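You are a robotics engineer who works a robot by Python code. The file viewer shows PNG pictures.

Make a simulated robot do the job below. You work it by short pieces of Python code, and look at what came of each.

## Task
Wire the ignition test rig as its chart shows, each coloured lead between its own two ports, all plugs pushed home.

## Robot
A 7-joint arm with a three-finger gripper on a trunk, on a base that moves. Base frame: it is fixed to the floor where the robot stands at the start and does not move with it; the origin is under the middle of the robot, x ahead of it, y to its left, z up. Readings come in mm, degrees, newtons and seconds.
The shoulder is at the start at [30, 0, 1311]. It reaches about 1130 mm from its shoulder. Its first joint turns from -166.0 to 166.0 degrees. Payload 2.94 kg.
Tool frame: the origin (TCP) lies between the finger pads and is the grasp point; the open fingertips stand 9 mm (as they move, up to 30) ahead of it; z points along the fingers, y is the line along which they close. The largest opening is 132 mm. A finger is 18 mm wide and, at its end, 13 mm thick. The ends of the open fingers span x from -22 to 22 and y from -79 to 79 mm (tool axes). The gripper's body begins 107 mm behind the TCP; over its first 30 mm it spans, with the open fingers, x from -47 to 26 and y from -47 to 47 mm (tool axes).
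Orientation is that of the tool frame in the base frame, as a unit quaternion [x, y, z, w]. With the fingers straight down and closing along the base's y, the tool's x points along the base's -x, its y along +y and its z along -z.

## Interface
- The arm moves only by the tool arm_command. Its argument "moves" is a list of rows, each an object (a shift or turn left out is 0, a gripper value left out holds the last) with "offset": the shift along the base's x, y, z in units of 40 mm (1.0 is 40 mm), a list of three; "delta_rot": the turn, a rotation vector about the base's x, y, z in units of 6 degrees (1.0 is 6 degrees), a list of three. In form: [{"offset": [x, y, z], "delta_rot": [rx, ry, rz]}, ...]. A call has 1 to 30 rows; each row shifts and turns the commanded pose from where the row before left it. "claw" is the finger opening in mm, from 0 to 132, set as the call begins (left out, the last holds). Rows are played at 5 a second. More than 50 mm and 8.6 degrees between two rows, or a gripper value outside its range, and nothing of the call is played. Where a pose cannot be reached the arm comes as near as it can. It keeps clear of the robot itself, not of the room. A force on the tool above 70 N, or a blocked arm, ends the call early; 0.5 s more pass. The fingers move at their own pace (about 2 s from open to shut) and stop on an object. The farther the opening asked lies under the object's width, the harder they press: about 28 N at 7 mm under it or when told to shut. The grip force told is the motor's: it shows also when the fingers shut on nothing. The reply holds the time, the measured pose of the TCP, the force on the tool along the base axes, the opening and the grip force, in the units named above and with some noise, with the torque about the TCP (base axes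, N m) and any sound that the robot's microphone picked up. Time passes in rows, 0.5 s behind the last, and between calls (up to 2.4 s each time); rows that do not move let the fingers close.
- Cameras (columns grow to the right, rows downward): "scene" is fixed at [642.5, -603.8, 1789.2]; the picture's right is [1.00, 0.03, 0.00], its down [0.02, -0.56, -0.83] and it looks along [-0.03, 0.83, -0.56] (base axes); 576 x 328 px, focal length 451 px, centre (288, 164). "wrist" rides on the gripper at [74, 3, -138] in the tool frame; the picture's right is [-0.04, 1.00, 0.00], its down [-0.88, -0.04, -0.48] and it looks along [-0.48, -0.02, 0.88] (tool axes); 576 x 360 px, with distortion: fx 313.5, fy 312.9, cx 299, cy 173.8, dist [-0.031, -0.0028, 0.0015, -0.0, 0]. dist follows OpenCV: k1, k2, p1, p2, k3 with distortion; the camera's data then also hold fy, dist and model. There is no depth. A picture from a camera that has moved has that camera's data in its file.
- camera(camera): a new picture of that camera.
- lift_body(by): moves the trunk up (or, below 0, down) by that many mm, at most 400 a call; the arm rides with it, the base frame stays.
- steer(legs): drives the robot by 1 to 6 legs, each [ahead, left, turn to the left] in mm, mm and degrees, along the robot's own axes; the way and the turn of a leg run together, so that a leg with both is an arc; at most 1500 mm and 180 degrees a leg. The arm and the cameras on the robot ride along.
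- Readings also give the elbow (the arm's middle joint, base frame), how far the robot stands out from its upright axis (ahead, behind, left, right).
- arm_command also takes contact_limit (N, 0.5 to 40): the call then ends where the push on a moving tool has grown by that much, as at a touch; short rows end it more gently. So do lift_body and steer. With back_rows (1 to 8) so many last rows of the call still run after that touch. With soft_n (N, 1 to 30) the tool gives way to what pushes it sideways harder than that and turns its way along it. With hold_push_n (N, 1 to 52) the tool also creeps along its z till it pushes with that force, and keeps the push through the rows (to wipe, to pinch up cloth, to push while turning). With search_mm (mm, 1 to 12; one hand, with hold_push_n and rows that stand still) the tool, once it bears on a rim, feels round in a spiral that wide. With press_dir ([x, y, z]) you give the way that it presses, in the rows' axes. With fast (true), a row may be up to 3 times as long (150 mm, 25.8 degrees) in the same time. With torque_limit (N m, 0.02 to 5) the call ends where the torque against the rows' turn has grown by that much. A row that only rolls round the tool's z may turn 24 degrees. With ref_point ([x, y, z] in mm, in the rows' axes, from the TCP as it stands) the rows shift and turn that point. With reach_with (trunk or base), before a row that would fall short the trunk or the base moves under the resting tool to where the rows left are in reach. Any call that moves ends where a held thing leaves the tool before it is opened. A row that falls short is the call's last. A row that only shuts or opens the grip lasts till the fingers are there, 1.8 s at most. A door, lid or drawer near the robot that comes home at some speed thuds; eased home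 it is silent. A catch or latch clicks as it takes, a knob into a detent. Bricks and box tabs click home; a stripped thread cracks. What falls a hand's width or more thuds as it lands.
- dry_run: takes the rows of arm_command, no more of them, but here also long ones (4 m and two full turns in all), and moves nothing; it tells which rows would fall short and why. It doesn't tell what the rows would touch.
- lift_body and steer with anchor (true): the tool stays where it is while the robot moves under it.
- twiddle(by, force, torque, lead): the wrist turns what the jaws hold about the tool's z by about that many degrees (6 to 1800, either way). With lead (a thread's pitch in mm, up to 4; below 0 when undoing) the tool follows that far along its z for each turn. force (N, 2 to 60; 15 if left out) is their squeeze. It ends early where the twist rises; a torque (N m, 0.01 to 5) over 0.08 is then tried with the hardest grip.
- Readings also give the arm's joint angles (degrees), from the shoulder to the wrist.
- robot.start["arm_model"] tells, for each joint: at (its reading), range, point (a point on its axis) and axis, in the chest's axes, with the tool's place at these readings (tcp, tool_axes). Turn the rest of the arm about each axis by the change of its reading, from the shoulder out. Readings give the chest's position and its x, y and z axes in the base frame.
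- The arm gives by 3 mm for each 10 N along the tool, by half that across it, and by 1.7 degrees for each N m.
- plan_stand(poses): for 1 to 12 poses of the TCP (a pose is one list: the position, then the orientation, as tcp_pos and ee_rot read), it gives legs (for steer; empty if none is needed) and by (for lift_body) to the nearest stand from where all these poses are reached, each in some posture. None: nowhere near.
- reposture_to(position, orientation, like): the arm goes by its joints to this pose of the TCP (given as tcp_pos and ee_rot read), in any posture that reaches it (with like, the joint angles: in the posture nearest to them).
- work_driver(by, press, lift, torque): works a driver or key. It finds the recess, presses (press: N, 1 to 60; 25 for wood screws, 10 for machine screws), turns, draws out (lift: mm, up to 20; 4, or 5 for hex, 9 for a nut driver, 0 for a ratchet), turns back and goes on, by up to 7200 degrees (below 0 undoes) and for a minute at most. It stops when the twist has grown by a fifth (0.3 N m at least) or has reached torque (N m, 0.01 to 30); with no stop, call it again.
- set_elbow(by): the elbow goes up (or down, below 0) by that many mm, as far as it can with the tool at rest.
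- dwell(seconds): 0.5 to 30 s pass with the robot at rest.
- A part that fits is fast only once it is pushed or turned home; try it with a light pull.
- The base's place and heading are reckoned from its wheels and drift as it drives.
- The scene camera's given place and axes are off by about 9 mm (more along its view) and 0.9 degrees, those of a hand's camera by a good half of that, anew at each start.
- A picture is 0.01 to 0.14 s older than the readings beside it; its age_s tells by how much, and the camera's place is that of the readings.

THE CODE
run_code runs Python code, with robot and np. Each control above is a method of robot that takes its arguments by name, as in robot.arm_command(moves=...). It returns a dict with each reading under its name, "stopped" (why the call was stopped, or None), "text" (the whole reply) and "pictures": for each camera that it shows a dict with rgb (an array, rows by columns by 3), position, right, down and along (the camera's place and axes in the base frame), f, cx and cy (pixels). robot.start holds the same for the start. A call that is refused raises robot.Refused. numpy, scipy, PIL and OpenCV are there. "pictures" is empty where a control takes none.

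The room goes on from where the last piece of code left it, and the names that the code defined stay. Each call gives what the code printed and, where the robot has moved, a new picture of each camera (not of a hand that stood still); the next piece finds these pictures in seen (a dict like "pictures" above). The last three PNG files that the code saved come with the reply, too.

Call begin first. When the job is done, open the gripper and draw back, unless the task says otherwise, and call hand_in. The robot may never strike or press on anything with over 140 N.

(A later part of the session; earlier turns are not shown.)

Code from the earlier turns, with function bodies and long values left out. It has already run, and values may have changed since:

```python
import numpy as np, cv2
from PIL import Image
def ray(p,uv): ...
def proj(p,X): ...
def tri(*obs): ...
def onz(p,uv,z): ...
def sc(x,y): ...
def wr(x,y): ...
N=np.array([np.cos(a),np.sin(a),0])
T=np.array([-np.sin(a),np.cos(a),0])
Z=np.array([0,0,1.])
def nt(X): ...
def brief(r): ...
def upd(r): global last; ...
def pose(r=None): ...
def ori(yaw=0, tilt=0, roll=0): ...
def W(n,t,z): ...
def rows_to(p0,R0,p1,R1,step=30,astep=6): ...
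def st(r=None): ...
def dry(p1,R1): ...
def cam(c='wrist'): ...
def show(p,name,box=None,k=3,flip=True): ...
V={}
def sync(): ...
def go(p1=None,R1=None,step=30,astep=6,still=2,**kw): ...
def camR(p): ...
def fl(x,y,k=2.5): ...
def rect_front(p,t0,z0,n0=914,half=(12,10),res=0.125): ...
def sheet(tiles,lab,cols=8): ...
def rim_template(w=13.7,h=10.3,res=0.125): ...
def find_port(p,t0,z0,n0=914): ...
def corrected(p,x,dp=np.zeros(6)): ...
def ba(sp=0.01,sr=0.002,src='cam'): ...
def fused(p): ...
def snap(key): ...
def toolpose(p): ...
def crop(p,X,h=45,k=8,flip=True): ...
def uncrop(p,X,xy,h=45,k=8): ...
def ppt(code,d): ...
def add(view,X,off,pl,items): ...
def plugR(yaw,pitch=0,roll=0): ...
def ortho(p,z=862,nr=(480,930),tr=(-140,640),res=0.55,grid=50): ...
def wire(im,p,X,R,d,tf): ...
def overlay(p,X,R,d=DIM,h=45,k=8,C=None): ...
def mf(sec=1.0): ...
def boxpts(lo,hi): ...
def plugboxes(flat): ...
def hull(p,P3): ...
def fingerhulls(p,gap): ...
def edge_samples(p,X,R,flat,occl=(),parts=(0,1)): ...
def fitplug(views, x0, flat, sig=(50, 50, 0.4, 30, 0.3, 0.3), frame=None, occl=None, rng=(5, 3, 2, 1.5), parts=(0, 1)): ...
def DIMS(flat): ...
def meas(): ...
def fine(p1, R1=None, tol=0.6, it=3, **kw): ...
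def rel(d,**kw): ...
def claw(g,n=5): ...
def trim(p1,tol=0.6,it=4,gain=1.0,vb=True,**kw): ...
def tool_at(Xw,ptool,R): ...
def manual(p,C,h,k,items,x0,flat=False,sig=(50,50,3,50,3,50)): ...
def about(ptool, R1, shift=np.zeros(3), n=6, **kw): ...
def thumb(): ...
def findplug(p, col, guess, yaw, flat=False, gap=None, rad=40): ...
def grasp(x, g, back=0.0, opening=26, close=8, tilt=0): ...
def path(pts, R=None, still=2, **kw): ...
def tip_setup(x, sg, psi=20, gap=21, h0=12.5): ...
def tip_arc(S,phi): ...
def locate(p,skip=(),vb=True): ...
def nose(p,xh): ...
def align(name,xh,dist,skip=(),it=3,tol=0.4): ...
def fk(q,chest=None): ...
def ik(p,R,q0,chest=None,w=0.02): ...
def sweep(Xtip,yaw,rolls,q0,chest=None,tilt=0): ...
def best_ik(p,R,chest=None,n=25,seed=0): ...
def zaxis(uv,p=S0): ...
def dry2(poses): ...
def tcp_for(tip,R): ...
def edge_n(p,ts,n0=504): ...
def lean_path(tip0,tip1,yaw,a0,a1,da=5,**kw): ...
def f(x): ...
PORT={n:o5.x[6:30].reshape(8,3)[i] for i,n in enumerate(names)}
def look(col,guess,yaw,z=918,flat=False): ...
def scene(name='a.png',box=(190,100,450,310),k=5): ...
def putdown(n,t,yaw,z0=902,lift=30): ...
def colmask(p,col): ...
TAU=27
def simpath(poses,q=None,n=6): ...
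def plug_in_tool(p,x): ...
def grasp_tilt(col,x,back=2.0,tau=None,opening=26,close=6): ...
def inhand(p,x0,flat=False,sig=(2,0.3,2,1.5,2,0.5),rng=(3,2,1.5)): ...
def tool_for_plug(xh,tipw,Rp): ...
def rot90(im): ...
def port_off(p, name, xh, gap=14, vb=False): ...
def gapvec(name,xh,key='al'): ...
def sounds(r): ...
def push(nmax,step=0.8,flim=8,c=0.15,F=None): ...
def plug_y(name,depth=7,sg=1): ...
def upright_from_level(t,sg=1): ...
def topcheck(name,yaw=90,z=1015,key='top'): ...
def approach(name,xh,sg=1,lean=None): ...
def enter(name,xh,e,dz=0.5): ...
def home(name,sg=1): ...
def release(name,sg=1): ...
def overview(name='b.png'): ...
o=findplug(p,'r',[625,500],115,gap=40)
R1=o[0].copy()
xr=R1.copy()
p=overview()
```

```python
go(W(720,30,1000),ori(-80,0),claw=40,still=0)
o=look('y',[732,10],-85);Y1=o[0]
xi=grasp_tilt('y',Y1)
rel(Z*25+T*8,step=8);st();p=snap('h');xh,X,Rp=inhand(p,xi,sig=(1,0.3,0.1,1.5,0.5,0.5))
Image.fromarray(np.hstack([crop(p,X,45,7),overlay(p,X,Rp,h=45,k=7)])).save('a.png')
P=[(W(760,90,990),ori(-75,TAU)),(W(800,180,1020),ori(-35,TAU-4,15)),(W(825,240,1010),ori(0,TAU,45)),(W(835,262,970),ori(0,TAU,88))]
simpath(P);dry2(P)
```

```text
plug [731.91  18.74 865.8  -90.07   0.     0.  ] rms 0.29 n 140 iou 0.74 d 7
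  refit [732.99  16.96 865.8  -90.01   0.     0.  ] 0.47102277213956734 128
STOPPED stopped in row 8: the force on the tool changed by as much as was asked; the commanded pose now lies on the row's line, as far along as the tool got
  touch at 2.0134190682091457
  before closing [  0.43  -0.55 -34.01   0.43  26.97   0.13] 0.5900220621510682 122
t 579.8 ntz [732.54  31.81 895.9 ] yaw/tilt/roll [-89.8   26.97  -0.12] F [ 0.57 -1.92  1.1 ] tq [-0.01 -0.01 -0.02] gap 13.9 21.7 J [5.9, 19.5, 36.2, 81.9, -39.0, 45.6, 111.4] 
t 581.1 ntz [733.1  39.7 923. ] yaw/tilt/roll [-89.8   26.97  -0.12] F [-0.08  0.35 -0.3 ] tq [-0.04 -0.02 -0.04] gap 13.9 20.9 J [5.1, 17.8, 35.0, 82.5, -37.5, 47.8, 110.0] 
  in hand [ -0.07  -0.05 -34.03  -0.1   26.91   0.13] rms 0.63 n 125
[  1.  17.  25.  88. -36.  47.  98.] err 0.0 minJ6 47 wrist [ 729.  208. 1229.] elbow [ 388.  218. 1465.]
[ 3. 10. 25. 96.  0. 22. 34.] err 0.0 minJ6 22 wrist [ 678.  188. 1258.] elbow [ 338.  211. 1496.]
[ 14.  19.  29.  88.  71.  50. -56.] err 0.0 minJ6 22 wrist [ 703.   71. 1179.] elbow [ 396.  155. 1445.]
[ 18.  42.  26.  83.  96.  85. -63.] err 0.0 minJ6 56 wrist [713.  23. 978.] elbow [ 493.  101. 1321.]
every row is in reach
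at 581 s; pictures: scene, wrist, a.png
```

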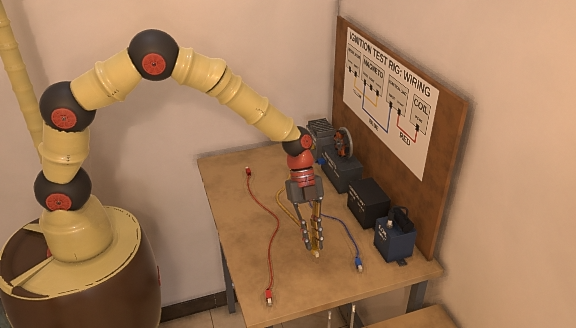

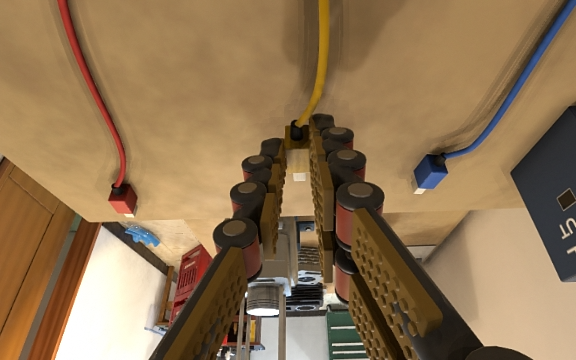

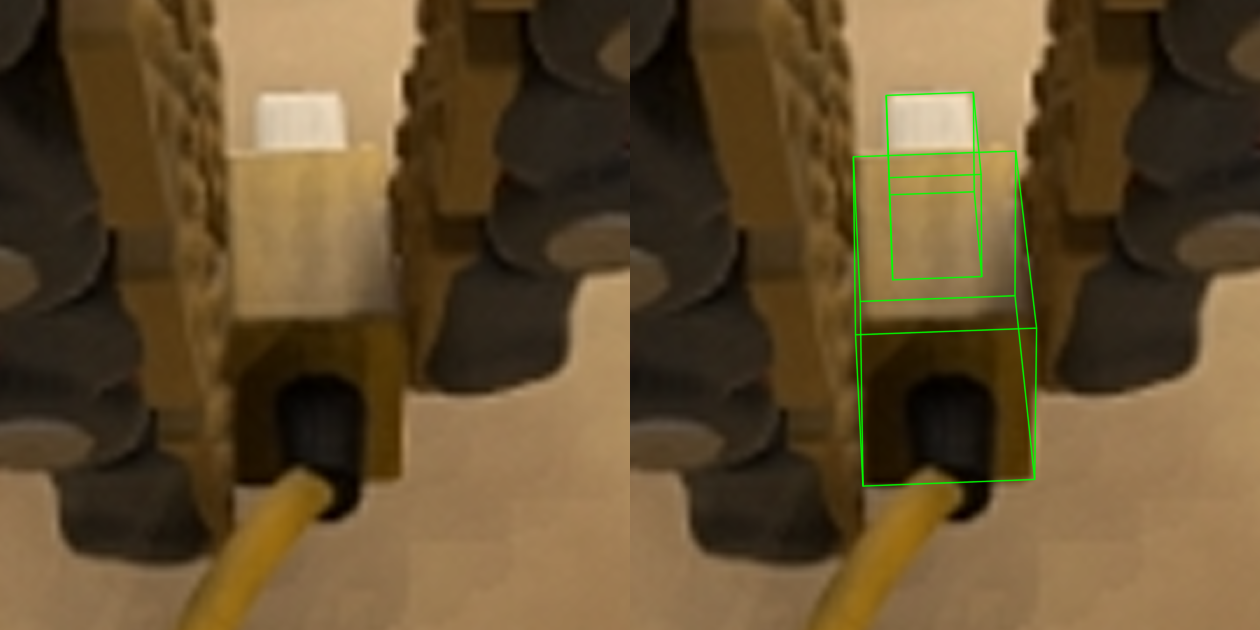

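```python
for q,R in P[:-1]: go(q,R,step=20,astep=5,still=0);st()
go(*P[-1],step=20,astep=5);st()
scene('b.png',box=(190,100,450,310),k=5)
```

```text
t 583.1 ntz [761.6   89.95 989.3 ] yaw/tilt/roll [-75.54  27.27  -0.2 ] F [-0.2   0.61  0.3 ] tq [ 0.06 -0.01  0.01] gap 13.9 21.1 J [0.6, 13.4, 31.8, 83.8, -35.9, 48.7, 97.3] 
t 585.4 ntz [ 802.48  179.33 1020.3 ] yaw/tilt/roll [-35.01  23.32  14.77] F [-0.33 -0.31 -0.4 ] tq [ 0.02  0.   -0.01] gap 13.9 21.3 J [3.0, 6.9, 28.7, 94.0, 0.0, 22.8, 34.0] 
t 588.2 ntz [ 826.65  238.64 1008.  ] yaw/tilt/roll [-0.02 27.13 44.58] F [0.61 0.2  0.1 ] tq [ 0.03 -0.01 -0.03] gap 13.9 21.0 J [14.4, 9.3, 46.5, 76.0, 68.3, 51.1, -51.6] 
t 590.6 ntz [835.83 261.58 968.3 ] yaw/tilt/roll [-13.16  13.94  87.77] F [0.11 0.6  1.1 ] tq [ 0.01 -0.01 -0.02] gap 13.9 21.5 J [18.6, 30.0, 51.1, 65.0, 95.1, 84.2, -57.0]
at 591 s; pictures: scene, wrist, b.png
```

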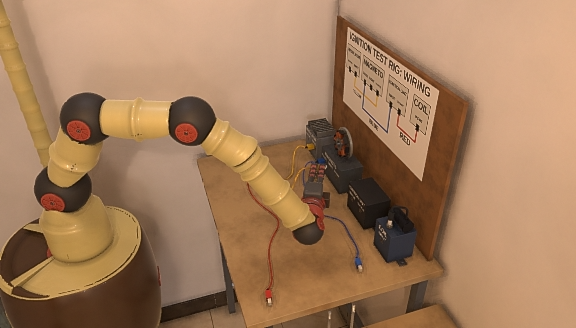

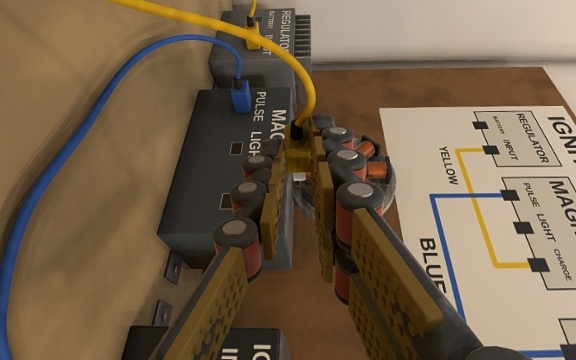

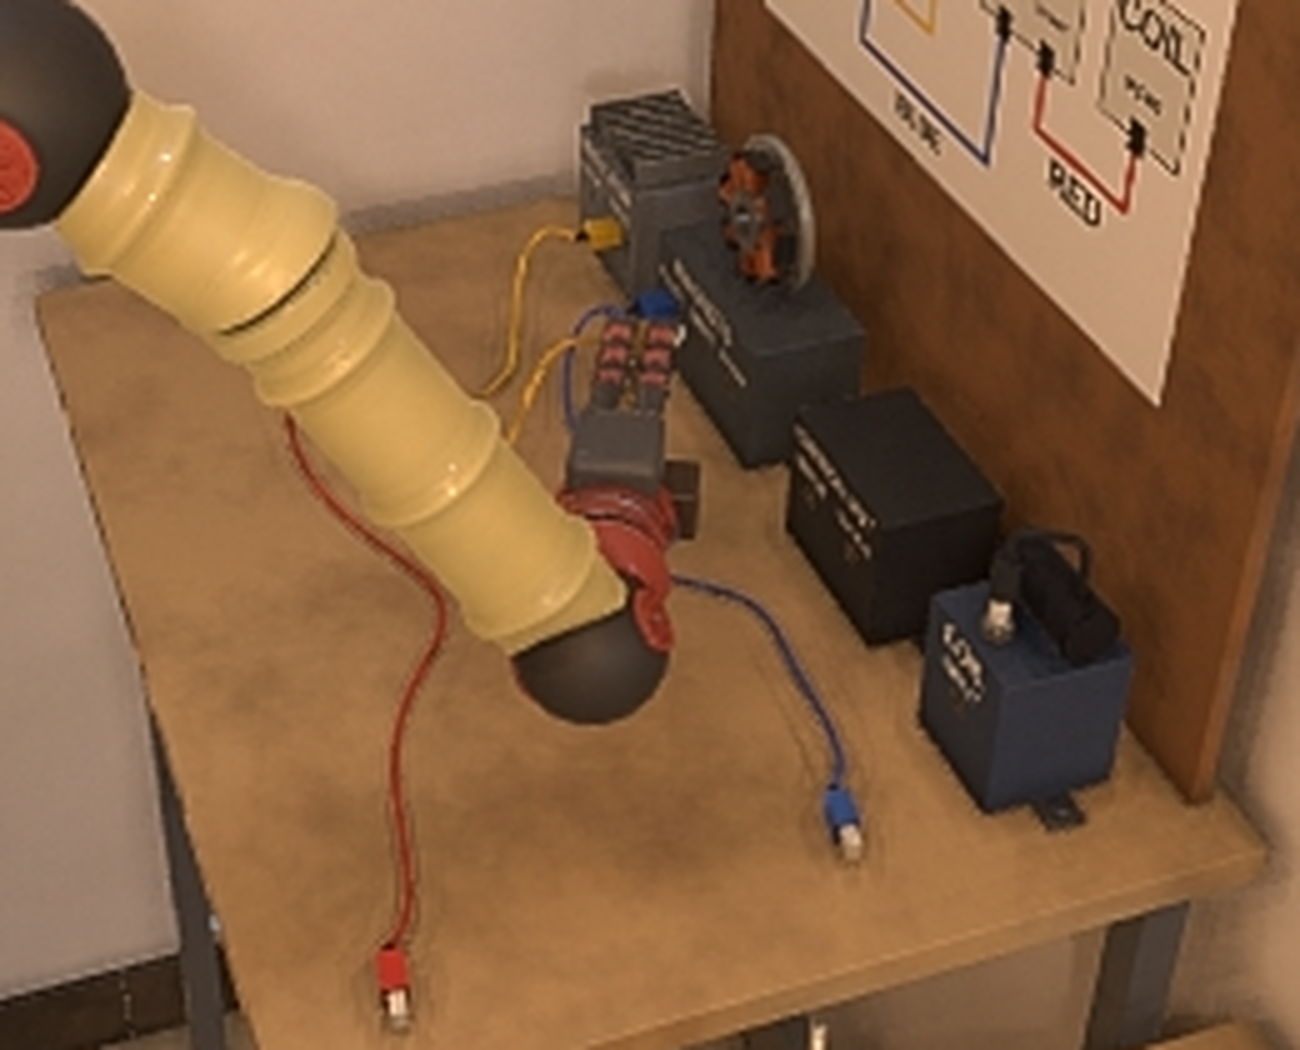

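```python
xh,e=approach('charge',xh)
```

```text
in hand [ -0.19  -0.05 -34.02   0.21  26.84  -0.17] rms 0.63 n 124
t 595.2 ntz [853.15 260.85 910.2 ] yaw/tilt/roll [-11.16  16.02  87.76] F [ 0.39  0.18 -0.7 ] tq [0.02 0.02 0.02] gap 13.9 20.7 J [18.0, 38.8, 50.0, 58.8, 95.7, 84.0, -58.6] 
[-0.16 -0.12 -0.09]
  in hand [ -0.32  -0.1  -34.     0.03  26.57  -0.34] rms 0.45 n 125
  port-nose [20.65  1.25  1.3 ] fit 0.83 port shift [0.   1.25 2.38]
  port-nose [11.83  0.08  0.68] fit 0.76 port shift [0.   2.25 2.38]
  port-nose [ 6.47 -0.52 -0.89] fit 0.78 port shift [0.   2.13 2.12]
t 598.1 ntz [867.33 263.2  912.6 ] yaw/tilt/roll [-11.08  15.94  87.76] F [-0.58 -0.42  0.3 ] tq [-0.03  0.   -0.02] gap 13.9 21.0 J [17.3, 40.4, 48.6, 57.0, 96.1, 83.5, -57.1]
at 598 s; pictures: scene, wrist, a.png
```

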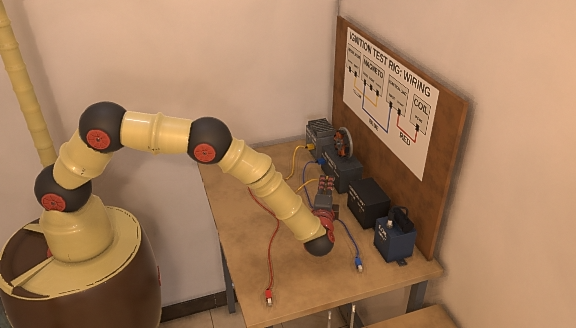

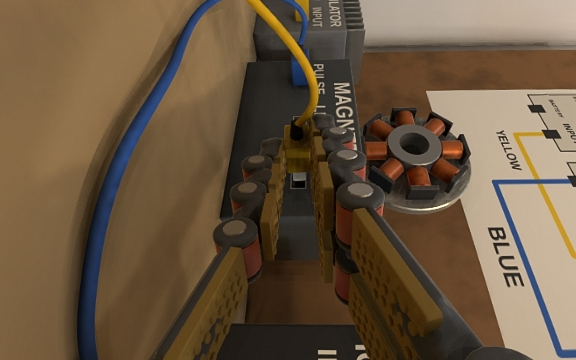

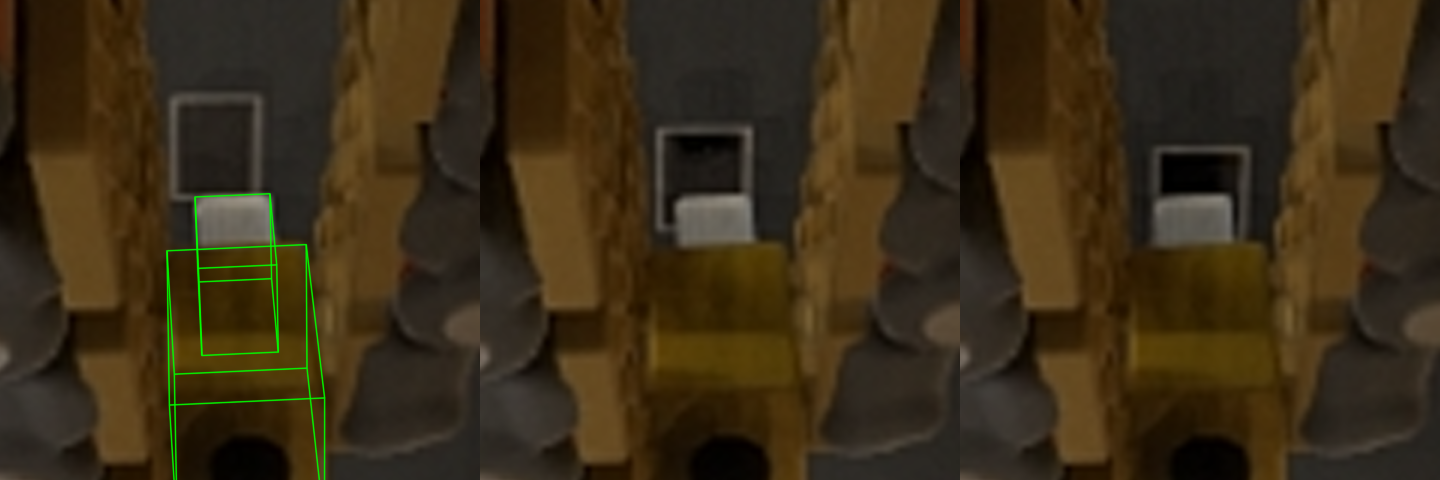

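```python
im,d=enter('charge',xh,e,dz=0.2);Image.fromarray(im).save('a.png')
```

```text
t 601.8 ntz [877.11 264.29 912.1 ] yaw/tilt/roll [-11.08  15.94  87.76] F [ 0.68 -0.46  0.  ] tq [-0.06  0.02 -0.01] gap 13.9 21.0 J [17.0, 41.6, 47.8, 55.9, 96.2, 83.2, -56.4] 
  cmd [876.22 263.81 912.35] at [877.88 262.62 912.4 ] F [-0.26  0.05 -0.98] tq [-0.04  0.04  0.01]
  cmd [877.02 263.81 912.2 ] at [878.02 264.17 912.2 ] F [-0.24 -0.97 -1.15] tq [-0.02  0.03  0.  ]
  cmd [877.82 263.66 912.03] at [878.53 263.24 911.5 ] F [-2.35  0.43 -0.81] tq [-0.02  0.06  0.09]
  cmd [878.62 263.66 911.91] at [877.85 263.7  911.7 ] F [-3.63  0.21 -1.08] tq [-0.01  0.    0.09]
  cmd [879.42 263.66 911.75] at [879.77 263.42 911.5 ] F [-5.07 -0.37 -0.53] tq [-0.04  0.06  0.12]
  cmd [880.22 263.66 911.75] at [879.86 263.38 911.5 ] F [-4.63 -0.57 -0.5 ] tq [0.   0.03 0.15]
  cmd [881.02 263.66 911.75] at [882.26 263.25 911.9 ] F [-4.23 -0.17  1.51] tq [0.07 0.01 0.09]
  cmd [881.82 263.66 911.97] at [882.39 263.31 912.  ] F [-4.84 -0.38  0.22] tq [ 0.02 -0.04  0.07]
  cmd [882.62 263.66 911.97] at [882.36 263.21 911.9 ] F [-5.3  -0.92  1.96] tq [ 0.03 -0.1   0.08]
  cmd [883.42 263.53 912.27] at [882.45 263.18 911.9 ] F [-7.87 -0.43  0.65] tq [ 0.01 -0.11  0.14]
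  cmd [884.22 263.53 912.37] at [882.55 263.14 911.9 ] F [-10.44   0.44   1.17] tq [ 0.02 -0.14  0.2 ]
nose [7.74 3.06 2.08]
at 612 s; pictures: scene, wrist, a.png
```

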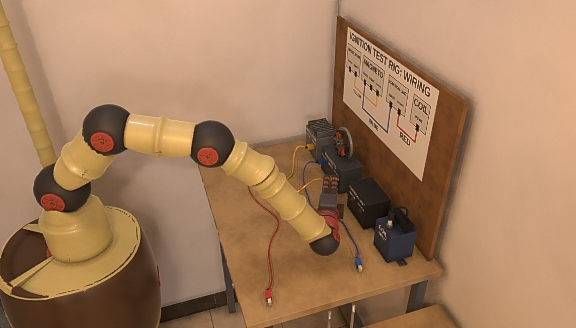

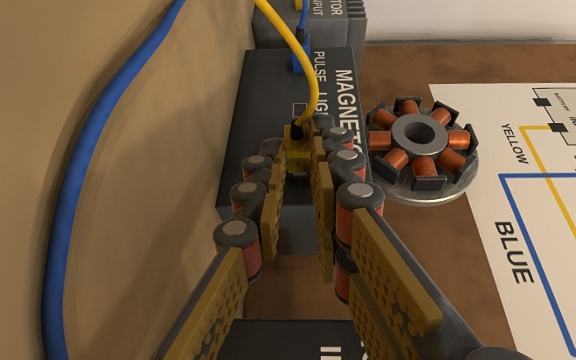

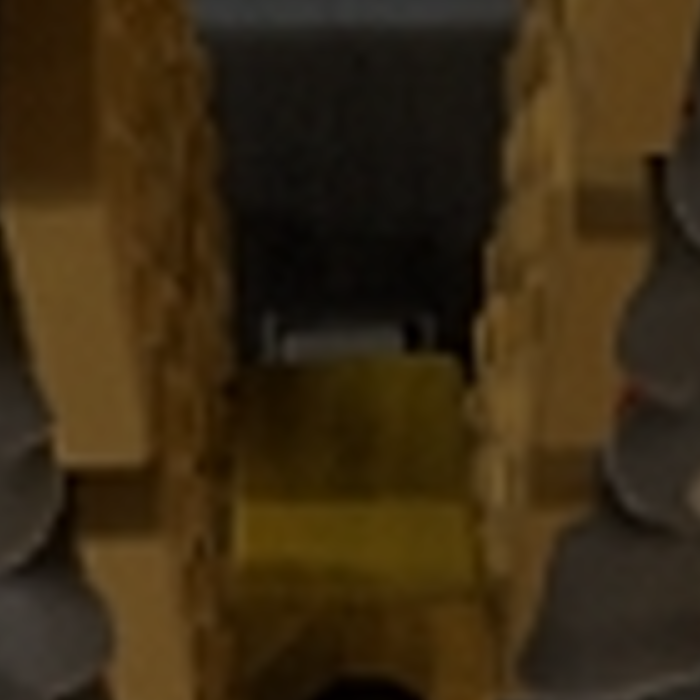

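```python
def home(name,sg=1,back=8.5):
    rel(-N*2.5,still=3);print(mf(0.5))
    claw(23,5);rel(-N*back,step=3,still=1);rel(T*12*sg,step=3,contact_limit=3,still=3)
    for i in range(2):
        xi=plug_y(name,sg=sg)
        if abs(xi[1])<0.5: break
        rel(Z*np.clip(xi[1],-3,3)*0.85*sg,step=1.5,still=3)
    im0=crop(V['j1'],W(*PORT[name])-N*15,40,8)
    claw(6,6);st();F=mf(0.5);print(F)
    F=push(22,flim=14.5,F=F)
    p=snap('i3');Image.fromarray(np.hstack([im0,crop(p,W(*PORT[name])-N*15,40,8)])).save('a.png')
home('charge')
```

```text
[-6.11 -0.73 -1.82]
  plug in tool [ 10.06  -0.03 -25.66  -0.11  33.31   1.05] rms 0.20
t 620.9 ntz [875.38 274.09 911.4 ] yaw/tilt/roll [-15.47  11.53  87.71] F [0.07 0.19 0.7 ] tq [-0.05  0.01  0.  ] gap 13.9 18.2 J [16.1, 41.0, 48.2, 56.5, 97.0, 82.8, -56.8] 
[-0.36  0.12  0.02]
  cmd [874.02 275.53 912.37] at [875.44 273.96 911.4 ] F [-2.83  0.54  0.06] tq [0.01 0.01 0.04]
  cmd [874.82 275.53 912.37] at [875.44 273.96 911.4 ] F [-3.42  0.42  0.11] tq [-0.   -0.01  0.03]
  cmd [875.62 275.53 912.37] at [875.25 274.88 910.7 ] F [-6.39  0.98  0.16] tq [-0.01 -0.05  0.15]
  cmd [876.42 275.67 912.37] at [876.93 274.8  911.5 ] F [-8.57  0.12  0.46] tq [0.04 0.01 0.12]
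  cmd [877.22 275.67 912.37] at [877.24 274.79 911.5 ] F [-9.81 -0.05  0.57] tq [ 0.   -0.02  0.17]
  cmd [878.02 275.67 912.37] at [877.43 274.72 911.5 ] F [-10.38   0.1    0.66] tq [ 0.01 -0.05  0.16]
  cmd [878.82 275.67 912.46] at [877.8  275.44 910.9 ] F [-12.56   0.43   0.6 ] tq [ 0.02 -0.02  0.19]
  cmd [879.62 275.67 912.46] at [880.79 276.04 910.2 ] F [-8.65  0.27  0.56] tq [-0.   -0.04  0.19]
  cmd [880.42 275.67 912.46] at [880.98 275.97 910.2 ] F [-9.3   1.13  0.27] tq [-0.02 -0.05  0.21]
  >> heard: snap
  cmd [881.22 275.84 912.46] at [881.58 275.86 911.4 ] F [-9.76  0.52  0.82] tq [ 0.01 -0.03  0.16]
  cmd [882.02 275.84 912.59] at [881.8  275.89 911.4 ] F [-9.83 -0.08  0.72] tq [ 0.03 -0.07  0.17]
  cmd [882.82 275.84 912.7 ] at [881.89 275.85 911.4 ] F [-13.25   0.3    1.55] tq [ 0.05 -0.09  0.17]
  cmd [883.62 275.84 912.93] at [882.09 276.1  911.3 ] F [-14.27  -0.51   2.01] tq [ 0.03 -0.1   0.16]
  cmd [884.42 275.84 913.23] at [882.09 276.1  911.4 ] F [-16.77  -1.06   0.6 ] tq [ 0.03 -0.11  0.17]
at 634 s; pictures: scene, wrist, a.png
```

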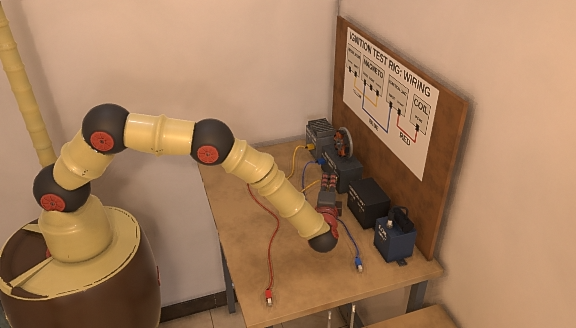

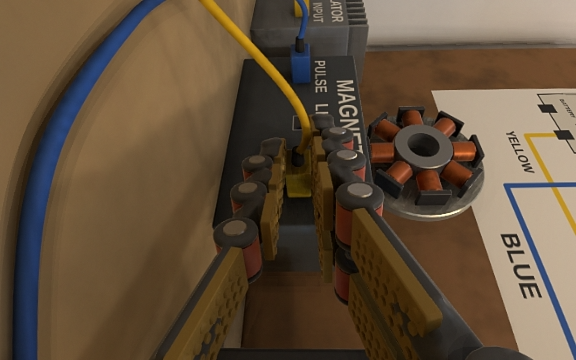

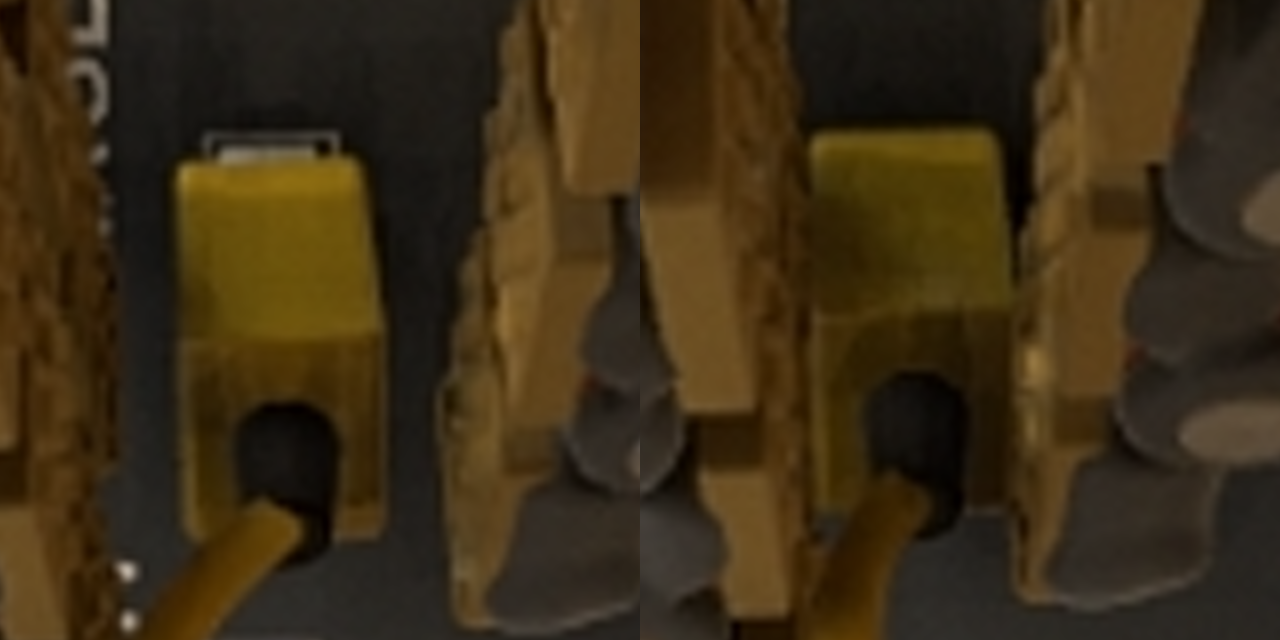

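```python
release('charge')
Image.fromarray(topcheck('charge',yaw=-90,z=1010)).resize((750,900)).save('a.png')
go(W(830,200,1040),ori(-90,0),still=0);go(W(825,-30,1000),ori(-95,0),claw=40,still=0)
o=look('b',[835,-38],-98);B2=o[0];scene('b.png')
```

```text
[-3.95  0.61 -4.16]
t 646.9 ntz [ 782.86  221.29 1048.7 ] yaw/tilt/roll [-0.05  0.5  -0.44] F [0.35 0.08 0.3 ] tq [-0.02  0.02  0.03] gap 24.1 0.1 J [-0.7, 14.0, 31.8, 69.2, -0.4, 64.4, -0.1] 
[ 911.95  331.61 1142.44]
plug [1008.77  -36.62  865.8   -60.48   -0.     -0.  ] rms 0.68 n 7 iou 0.35 d 174
at 659 s; pictures: scene, wrist, a.png, b.png
```

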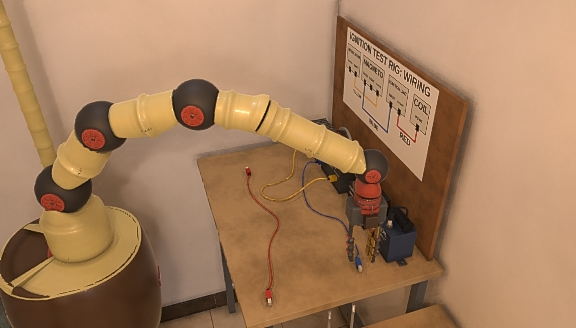

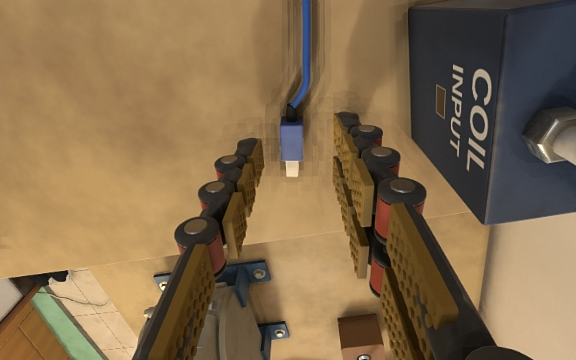

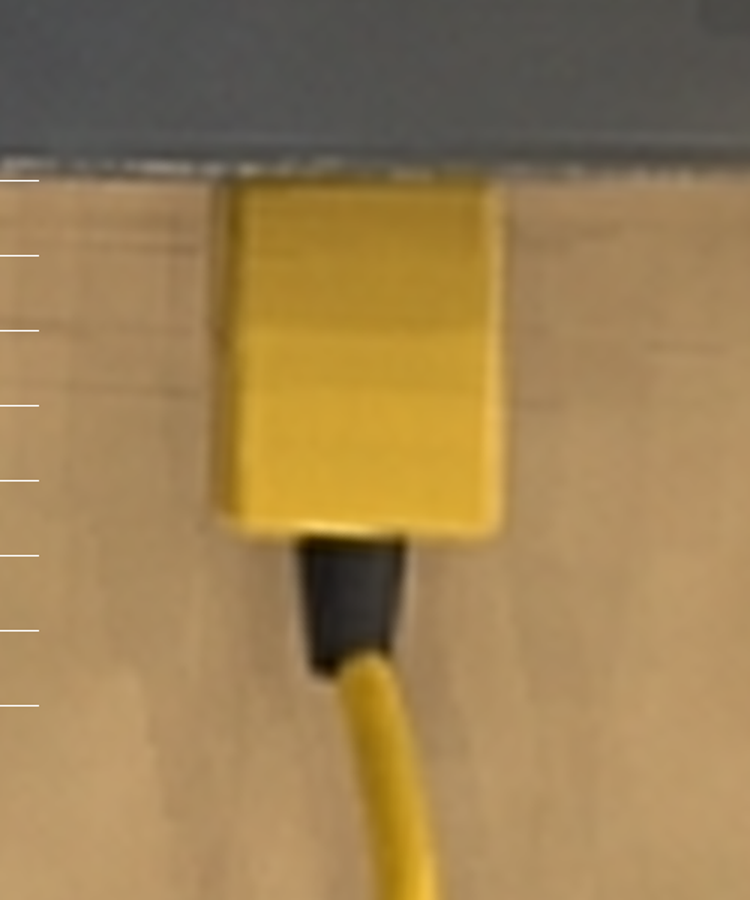

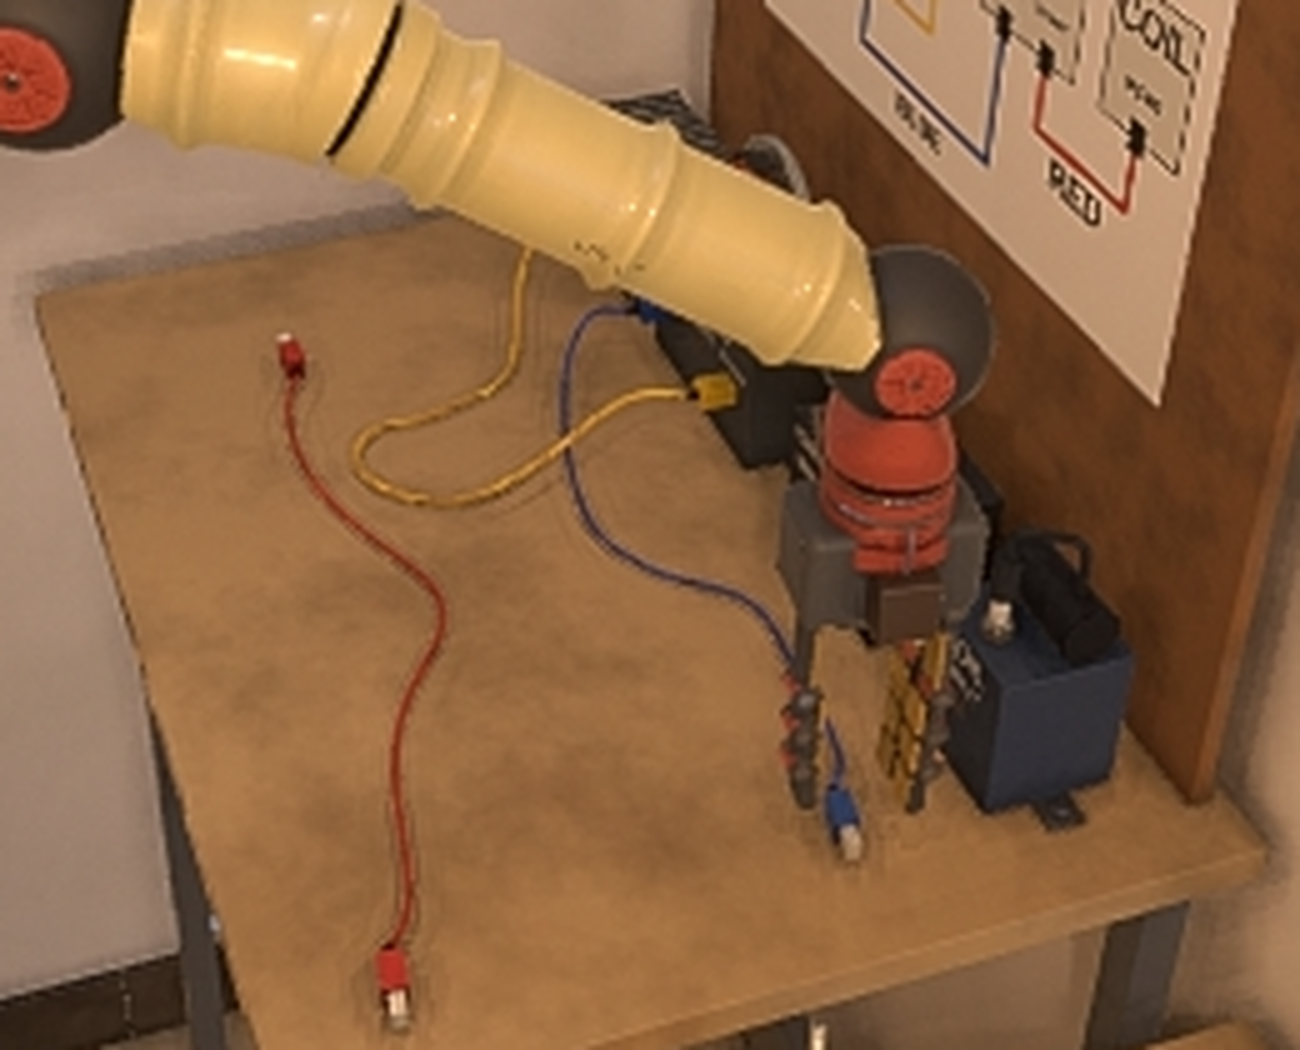

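```python
p=V['look'];o=fitplug([p],[833,-38,865.8,-98,0,0],False,(50,50,0.03,30,0.03,0.03),occl=fingerhulls(p,40),rng=(6,3,2,1.5));print(o[:3]);B2=o[0]
im0=overlay(p,*o[3],h=45,k=7)
assert o[1]<0.65 and o[2]>100
xi=grasp_tilt('b',B2)
rel(Z*25+T*8,step=8);st();p=snap('h');xh,X,Rp=inhand(p,xi,sig=(1,0.3,0.1,1.5,0.5,0.5))
Image.fromarray(np.hstack([im0,overlay(p,X,Rp,h=45,k=7)])).save('a.png')
P=[(W(720,30,950),ori(-100,TAU)),(W(700,80,970),ori(-65,TAU-4,5)),(W(760,120,1000),ori(-30,TAU-4,20)),(W(820,135,1000),ori(0,TAU,50)),(W(835,143,970),ori(0,TAU,88)),(W(883,145,910),ori(0,TAU,88))]
simpath(P);dry2(P)
```

```text
(array([ 836.57,  -38.19,  865.8 , -100.86,    0.  ,    0.  ]), np.float64(0.23321222244836884), 138)
  refit [ 836.33  -39.02  865.8  -101.15    0.      0.  ] 0.25929805894579977 124
STOPPED stopped in row 6: the force on the tool changed by as much as was asked; the commanded pose now lies on the row's line, as far along as the tool got
  touch at 1.400009134620177
  before closing [  0.72   1.35 -34.78   0.54  27.23   0.57] 0.2691881104238214 122
t 666.9 ntz [839.24 -23.96 897.4 ] yaw/tilt/roll [-101.53   27.28   -0.35] F [-0.13 -0.06 -0.7 ] tq [-0.02  0.01  0.01] gap 13.9 19.6 J [9.2, 37.9, 30.4, 54.4, -31.2, 61.8, 107.3] 
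t 668.3 ntz [837.65 -14.11 923.7 ] yaw/tilt/roll [-101.46   27.21   -0.45] F [-0.35 -0.08  0.3 ] tq [ 0.03 -0.04  0.  ] gap 13.9 20.5 J [8.4, 35.9, 29.8, 55.1, -30.6, 63.7, 106.8] 
  in hand [  0.51  -0.06 -34.79  -0.65  27.08  -0.17] rms 0.52 n 126
[  6.  20.  27.  85. -34.  54. 115.] err 0.0 minJ6 54 wrist [ 741.  150. 1189.] elbow [ 411.  190. 1436.]
[  6.   8.  25. 104. -35.  31.  88.] err 0.0 minJ6 31 wrist [ 636.  166. 1216.] elbow [ 329.  201. 1493.]
[ 13.   4.  30. 100.  34.  21. -10.] err 0.0 minJ6 17 wrist [ 627.   99. 1232.] elbow [ 314.  179. 1492.]
[ 25.  26.  26.  83.  68.  61. -58.] err 0.0 minJ6 26 wrist [ 698.  -48. 1153.] elbow [ 409.   93. 1415.]
[ 28.  46.  25.  74.  87.  90. -56.] err 0.0 minJ6 66 wrist [713. -96. 978.] elbow [ 478.   36. 1294.]
[ 26.  57.  24.  62.  89.  89. -54.] err 0.0 minJ6 89 wrist [761. -94. 918.] elbow [ 510.   35. 1223.]
every row is in reach
at 668 s; pictures: scene, wrist, a.png
```

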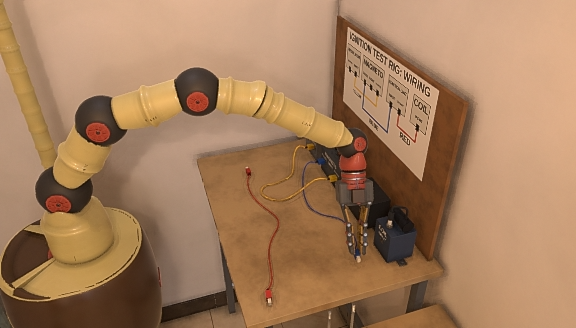

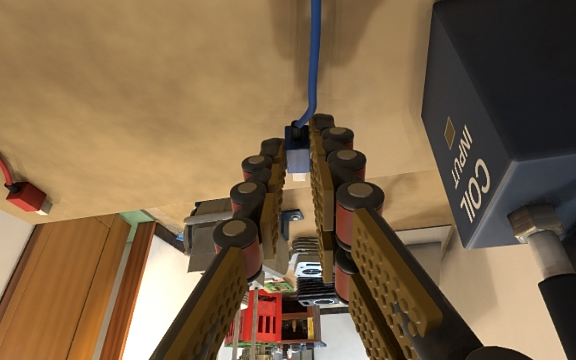

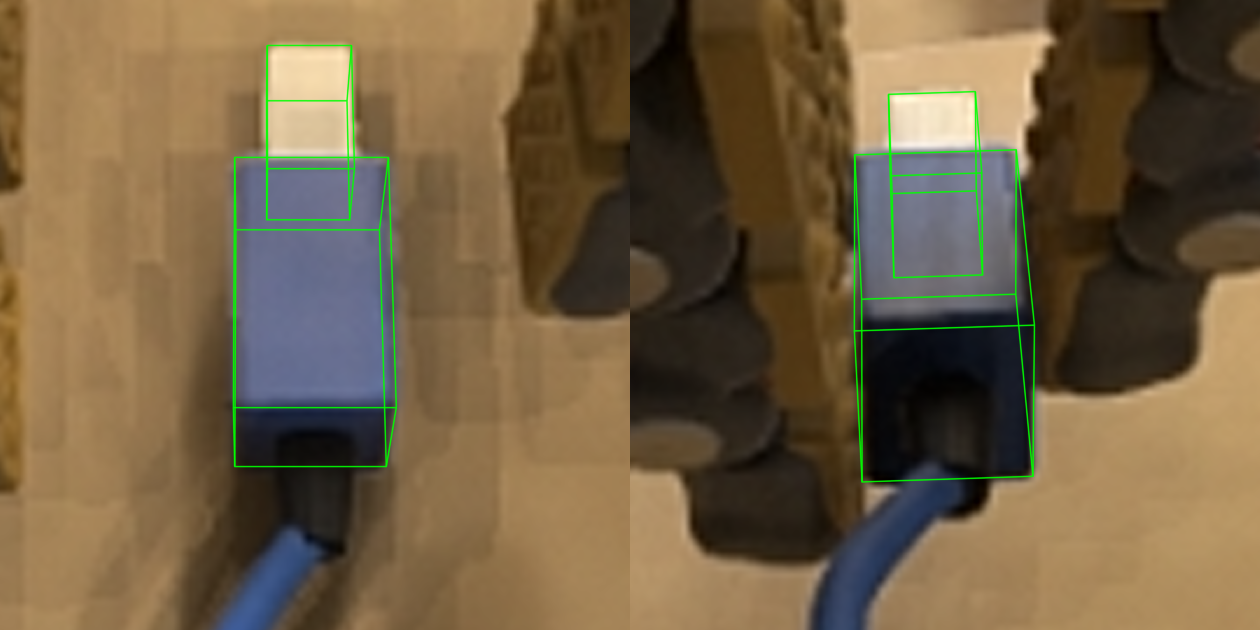

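```python
for q,R in P[:-2]: go(q,R,step=18,astep=5,still=0);st()
go(*P[-2],step=20,astep=5);st()
scene('b.png',box=(190,100,450,310),k=5)
```

```text
t 671.1 ntz [720.64  29.58 951.1 ] yaw/tilt/roll [-99.71  26.84  -0.08] F [-0.74 -0.26 -0.6 ] tq [-0.   -0.01  0.01] gap 13.9 19.7 J [6.3, 14.1, 39.5, 76.7, -33.1, 55.6, 112.8] 
t 673.7 ntz [699.83  78.16 970.7 ] yaw/tilt/roll [-65.05  22.84   5.24] F [-0.06  0.13 -0.8 ] tq [ 0.02 -0.02  0.  ] gap 13.9 19.4 J [6.3, -1.5, 42.2, 93.7, -31.6, 32.5, 83.7] 
t 675.8 ntz [ 758.86  119.84 1001.5 ] yaw/tilt/roll [-29.83  23.12  20.24] F [ 0.45 -0.8  -0.6 ] tq [-0.04 -0.01 -0.03] gap 13.9 20.1 J [13.7, -2.2, 41.6, 93.1, 32.4, 22.5, -8.2] 
t 678.1 ntz [ 818.53  132.3  1002.1 ] yaw/tilt/roll [-0.09 27.19 50.02] F [-0.49 -0.46 -0.3 ] tq [ 0.02 -0.01 -0.02] gap 13.9 20.1 J [25.4, 14.1, 49.4, 66.6, 65.9, 63.2, -53.3] 
t 681.2 ntz [836.27 142.29 969.9 ] yaw/tilt/roll [ 3.92 31.17 88.08] F [ 0.24 -0.51  0.5 ] tq [-0.01 -0.01  0.04] gap 13.9 19.9 J [28.3, 36.2, 48.4, 56.0, 87.2, 90.2, -51.9]
at 681 s; pictures: scene, wrist, b.png
```

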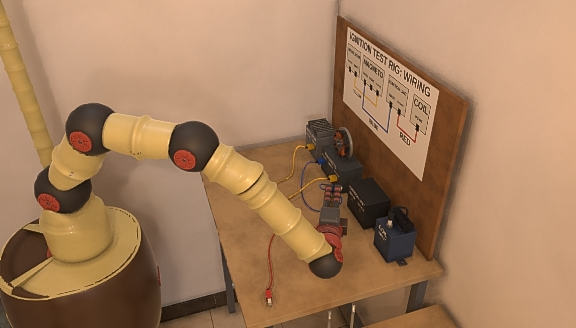

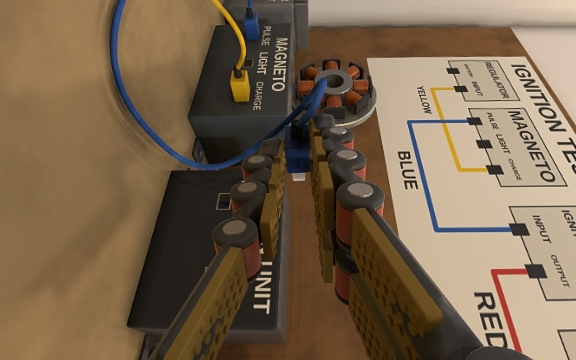

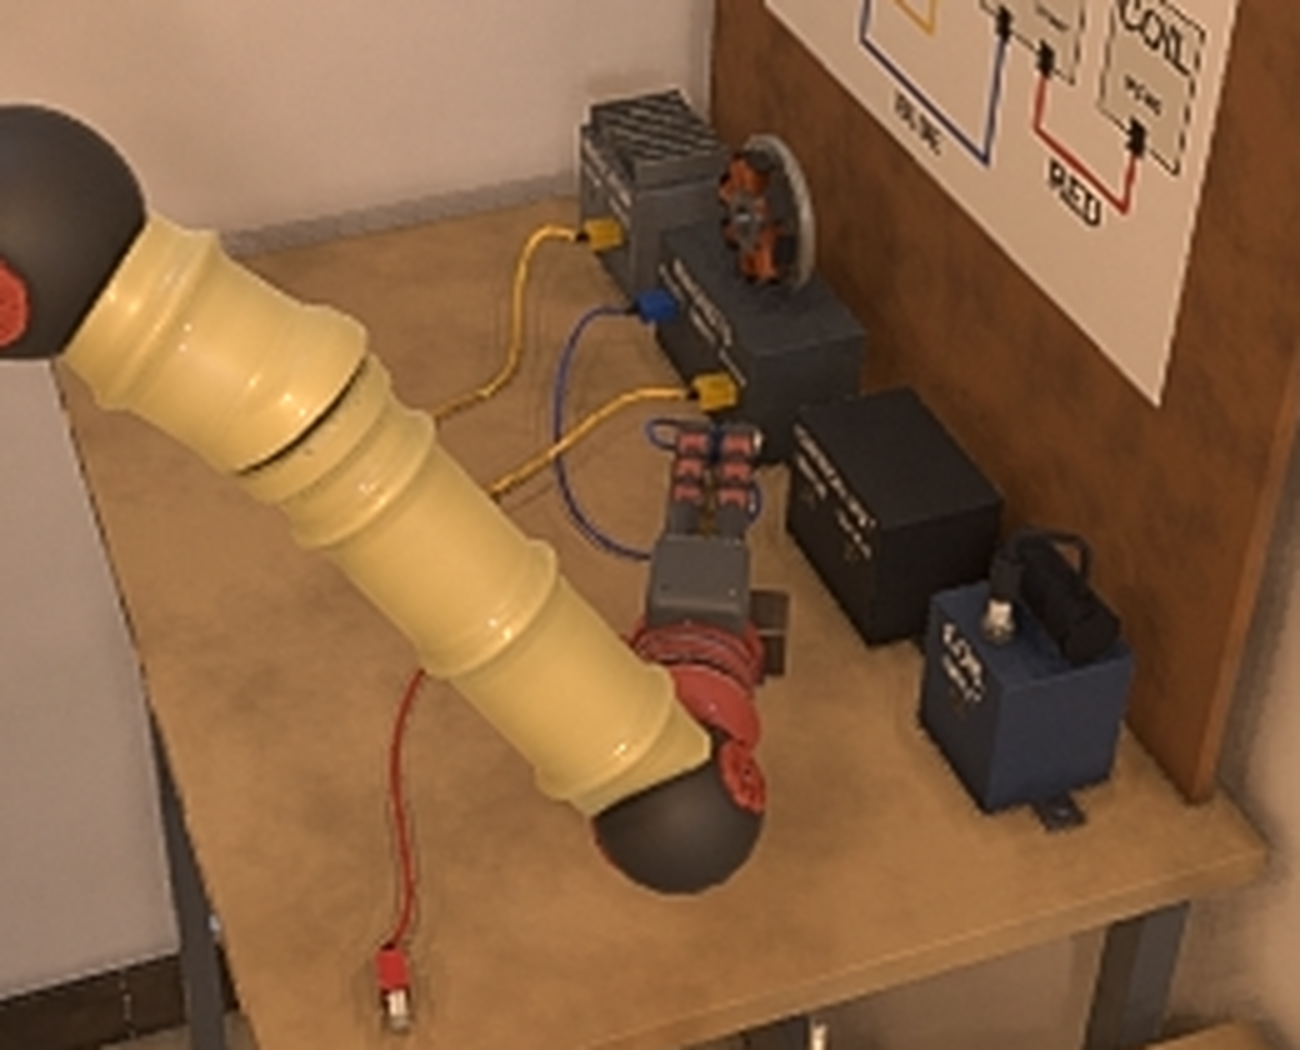

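```python
go(W(690,110,965),step=12);st();p1=snap('c1');scene('a.png',box=(230,130,430,310),k=5)
go(W(720,125,940),step=8,still=0);go(W(835,143,940),step=12);p2=snap('c2');scene('b.png',box=(230,130,430,310),k=5);st()
Image.fromarray(np.hstack([np.rot90(q_['rgb']) for q_ in(p1,p2)])).resize((1440,1152),Image.LANCZOS).save('c.png')
```

```text
t 684.2 ntz [690.54 111.41 964.8 ] yaw/tilt/roll [ 3.08 29.85 88.01] F [-0.47 -1.   -0.1 ] tq [ 0.02 -0.02 -0.01] gap 13.9 19.7 J [38.5, 23.0, 57.2, 70.5, 78.0, 94.8, -62.6] 
t 688.6 ntz [834.49 144.12 939.9 ] yaw/tilt/roll [ 5.08 32.34 88.15] F [ 0.01  0.32 -0.7 ] tq [0.04 0.02 0.01] gap 13.9 19.7 J [28.2, 39.6, 48.0, 54.9, 87.4, 90.1, -53.7]
at 689 s; pictures: scene, wrist, a.png, b.png, c.png
```

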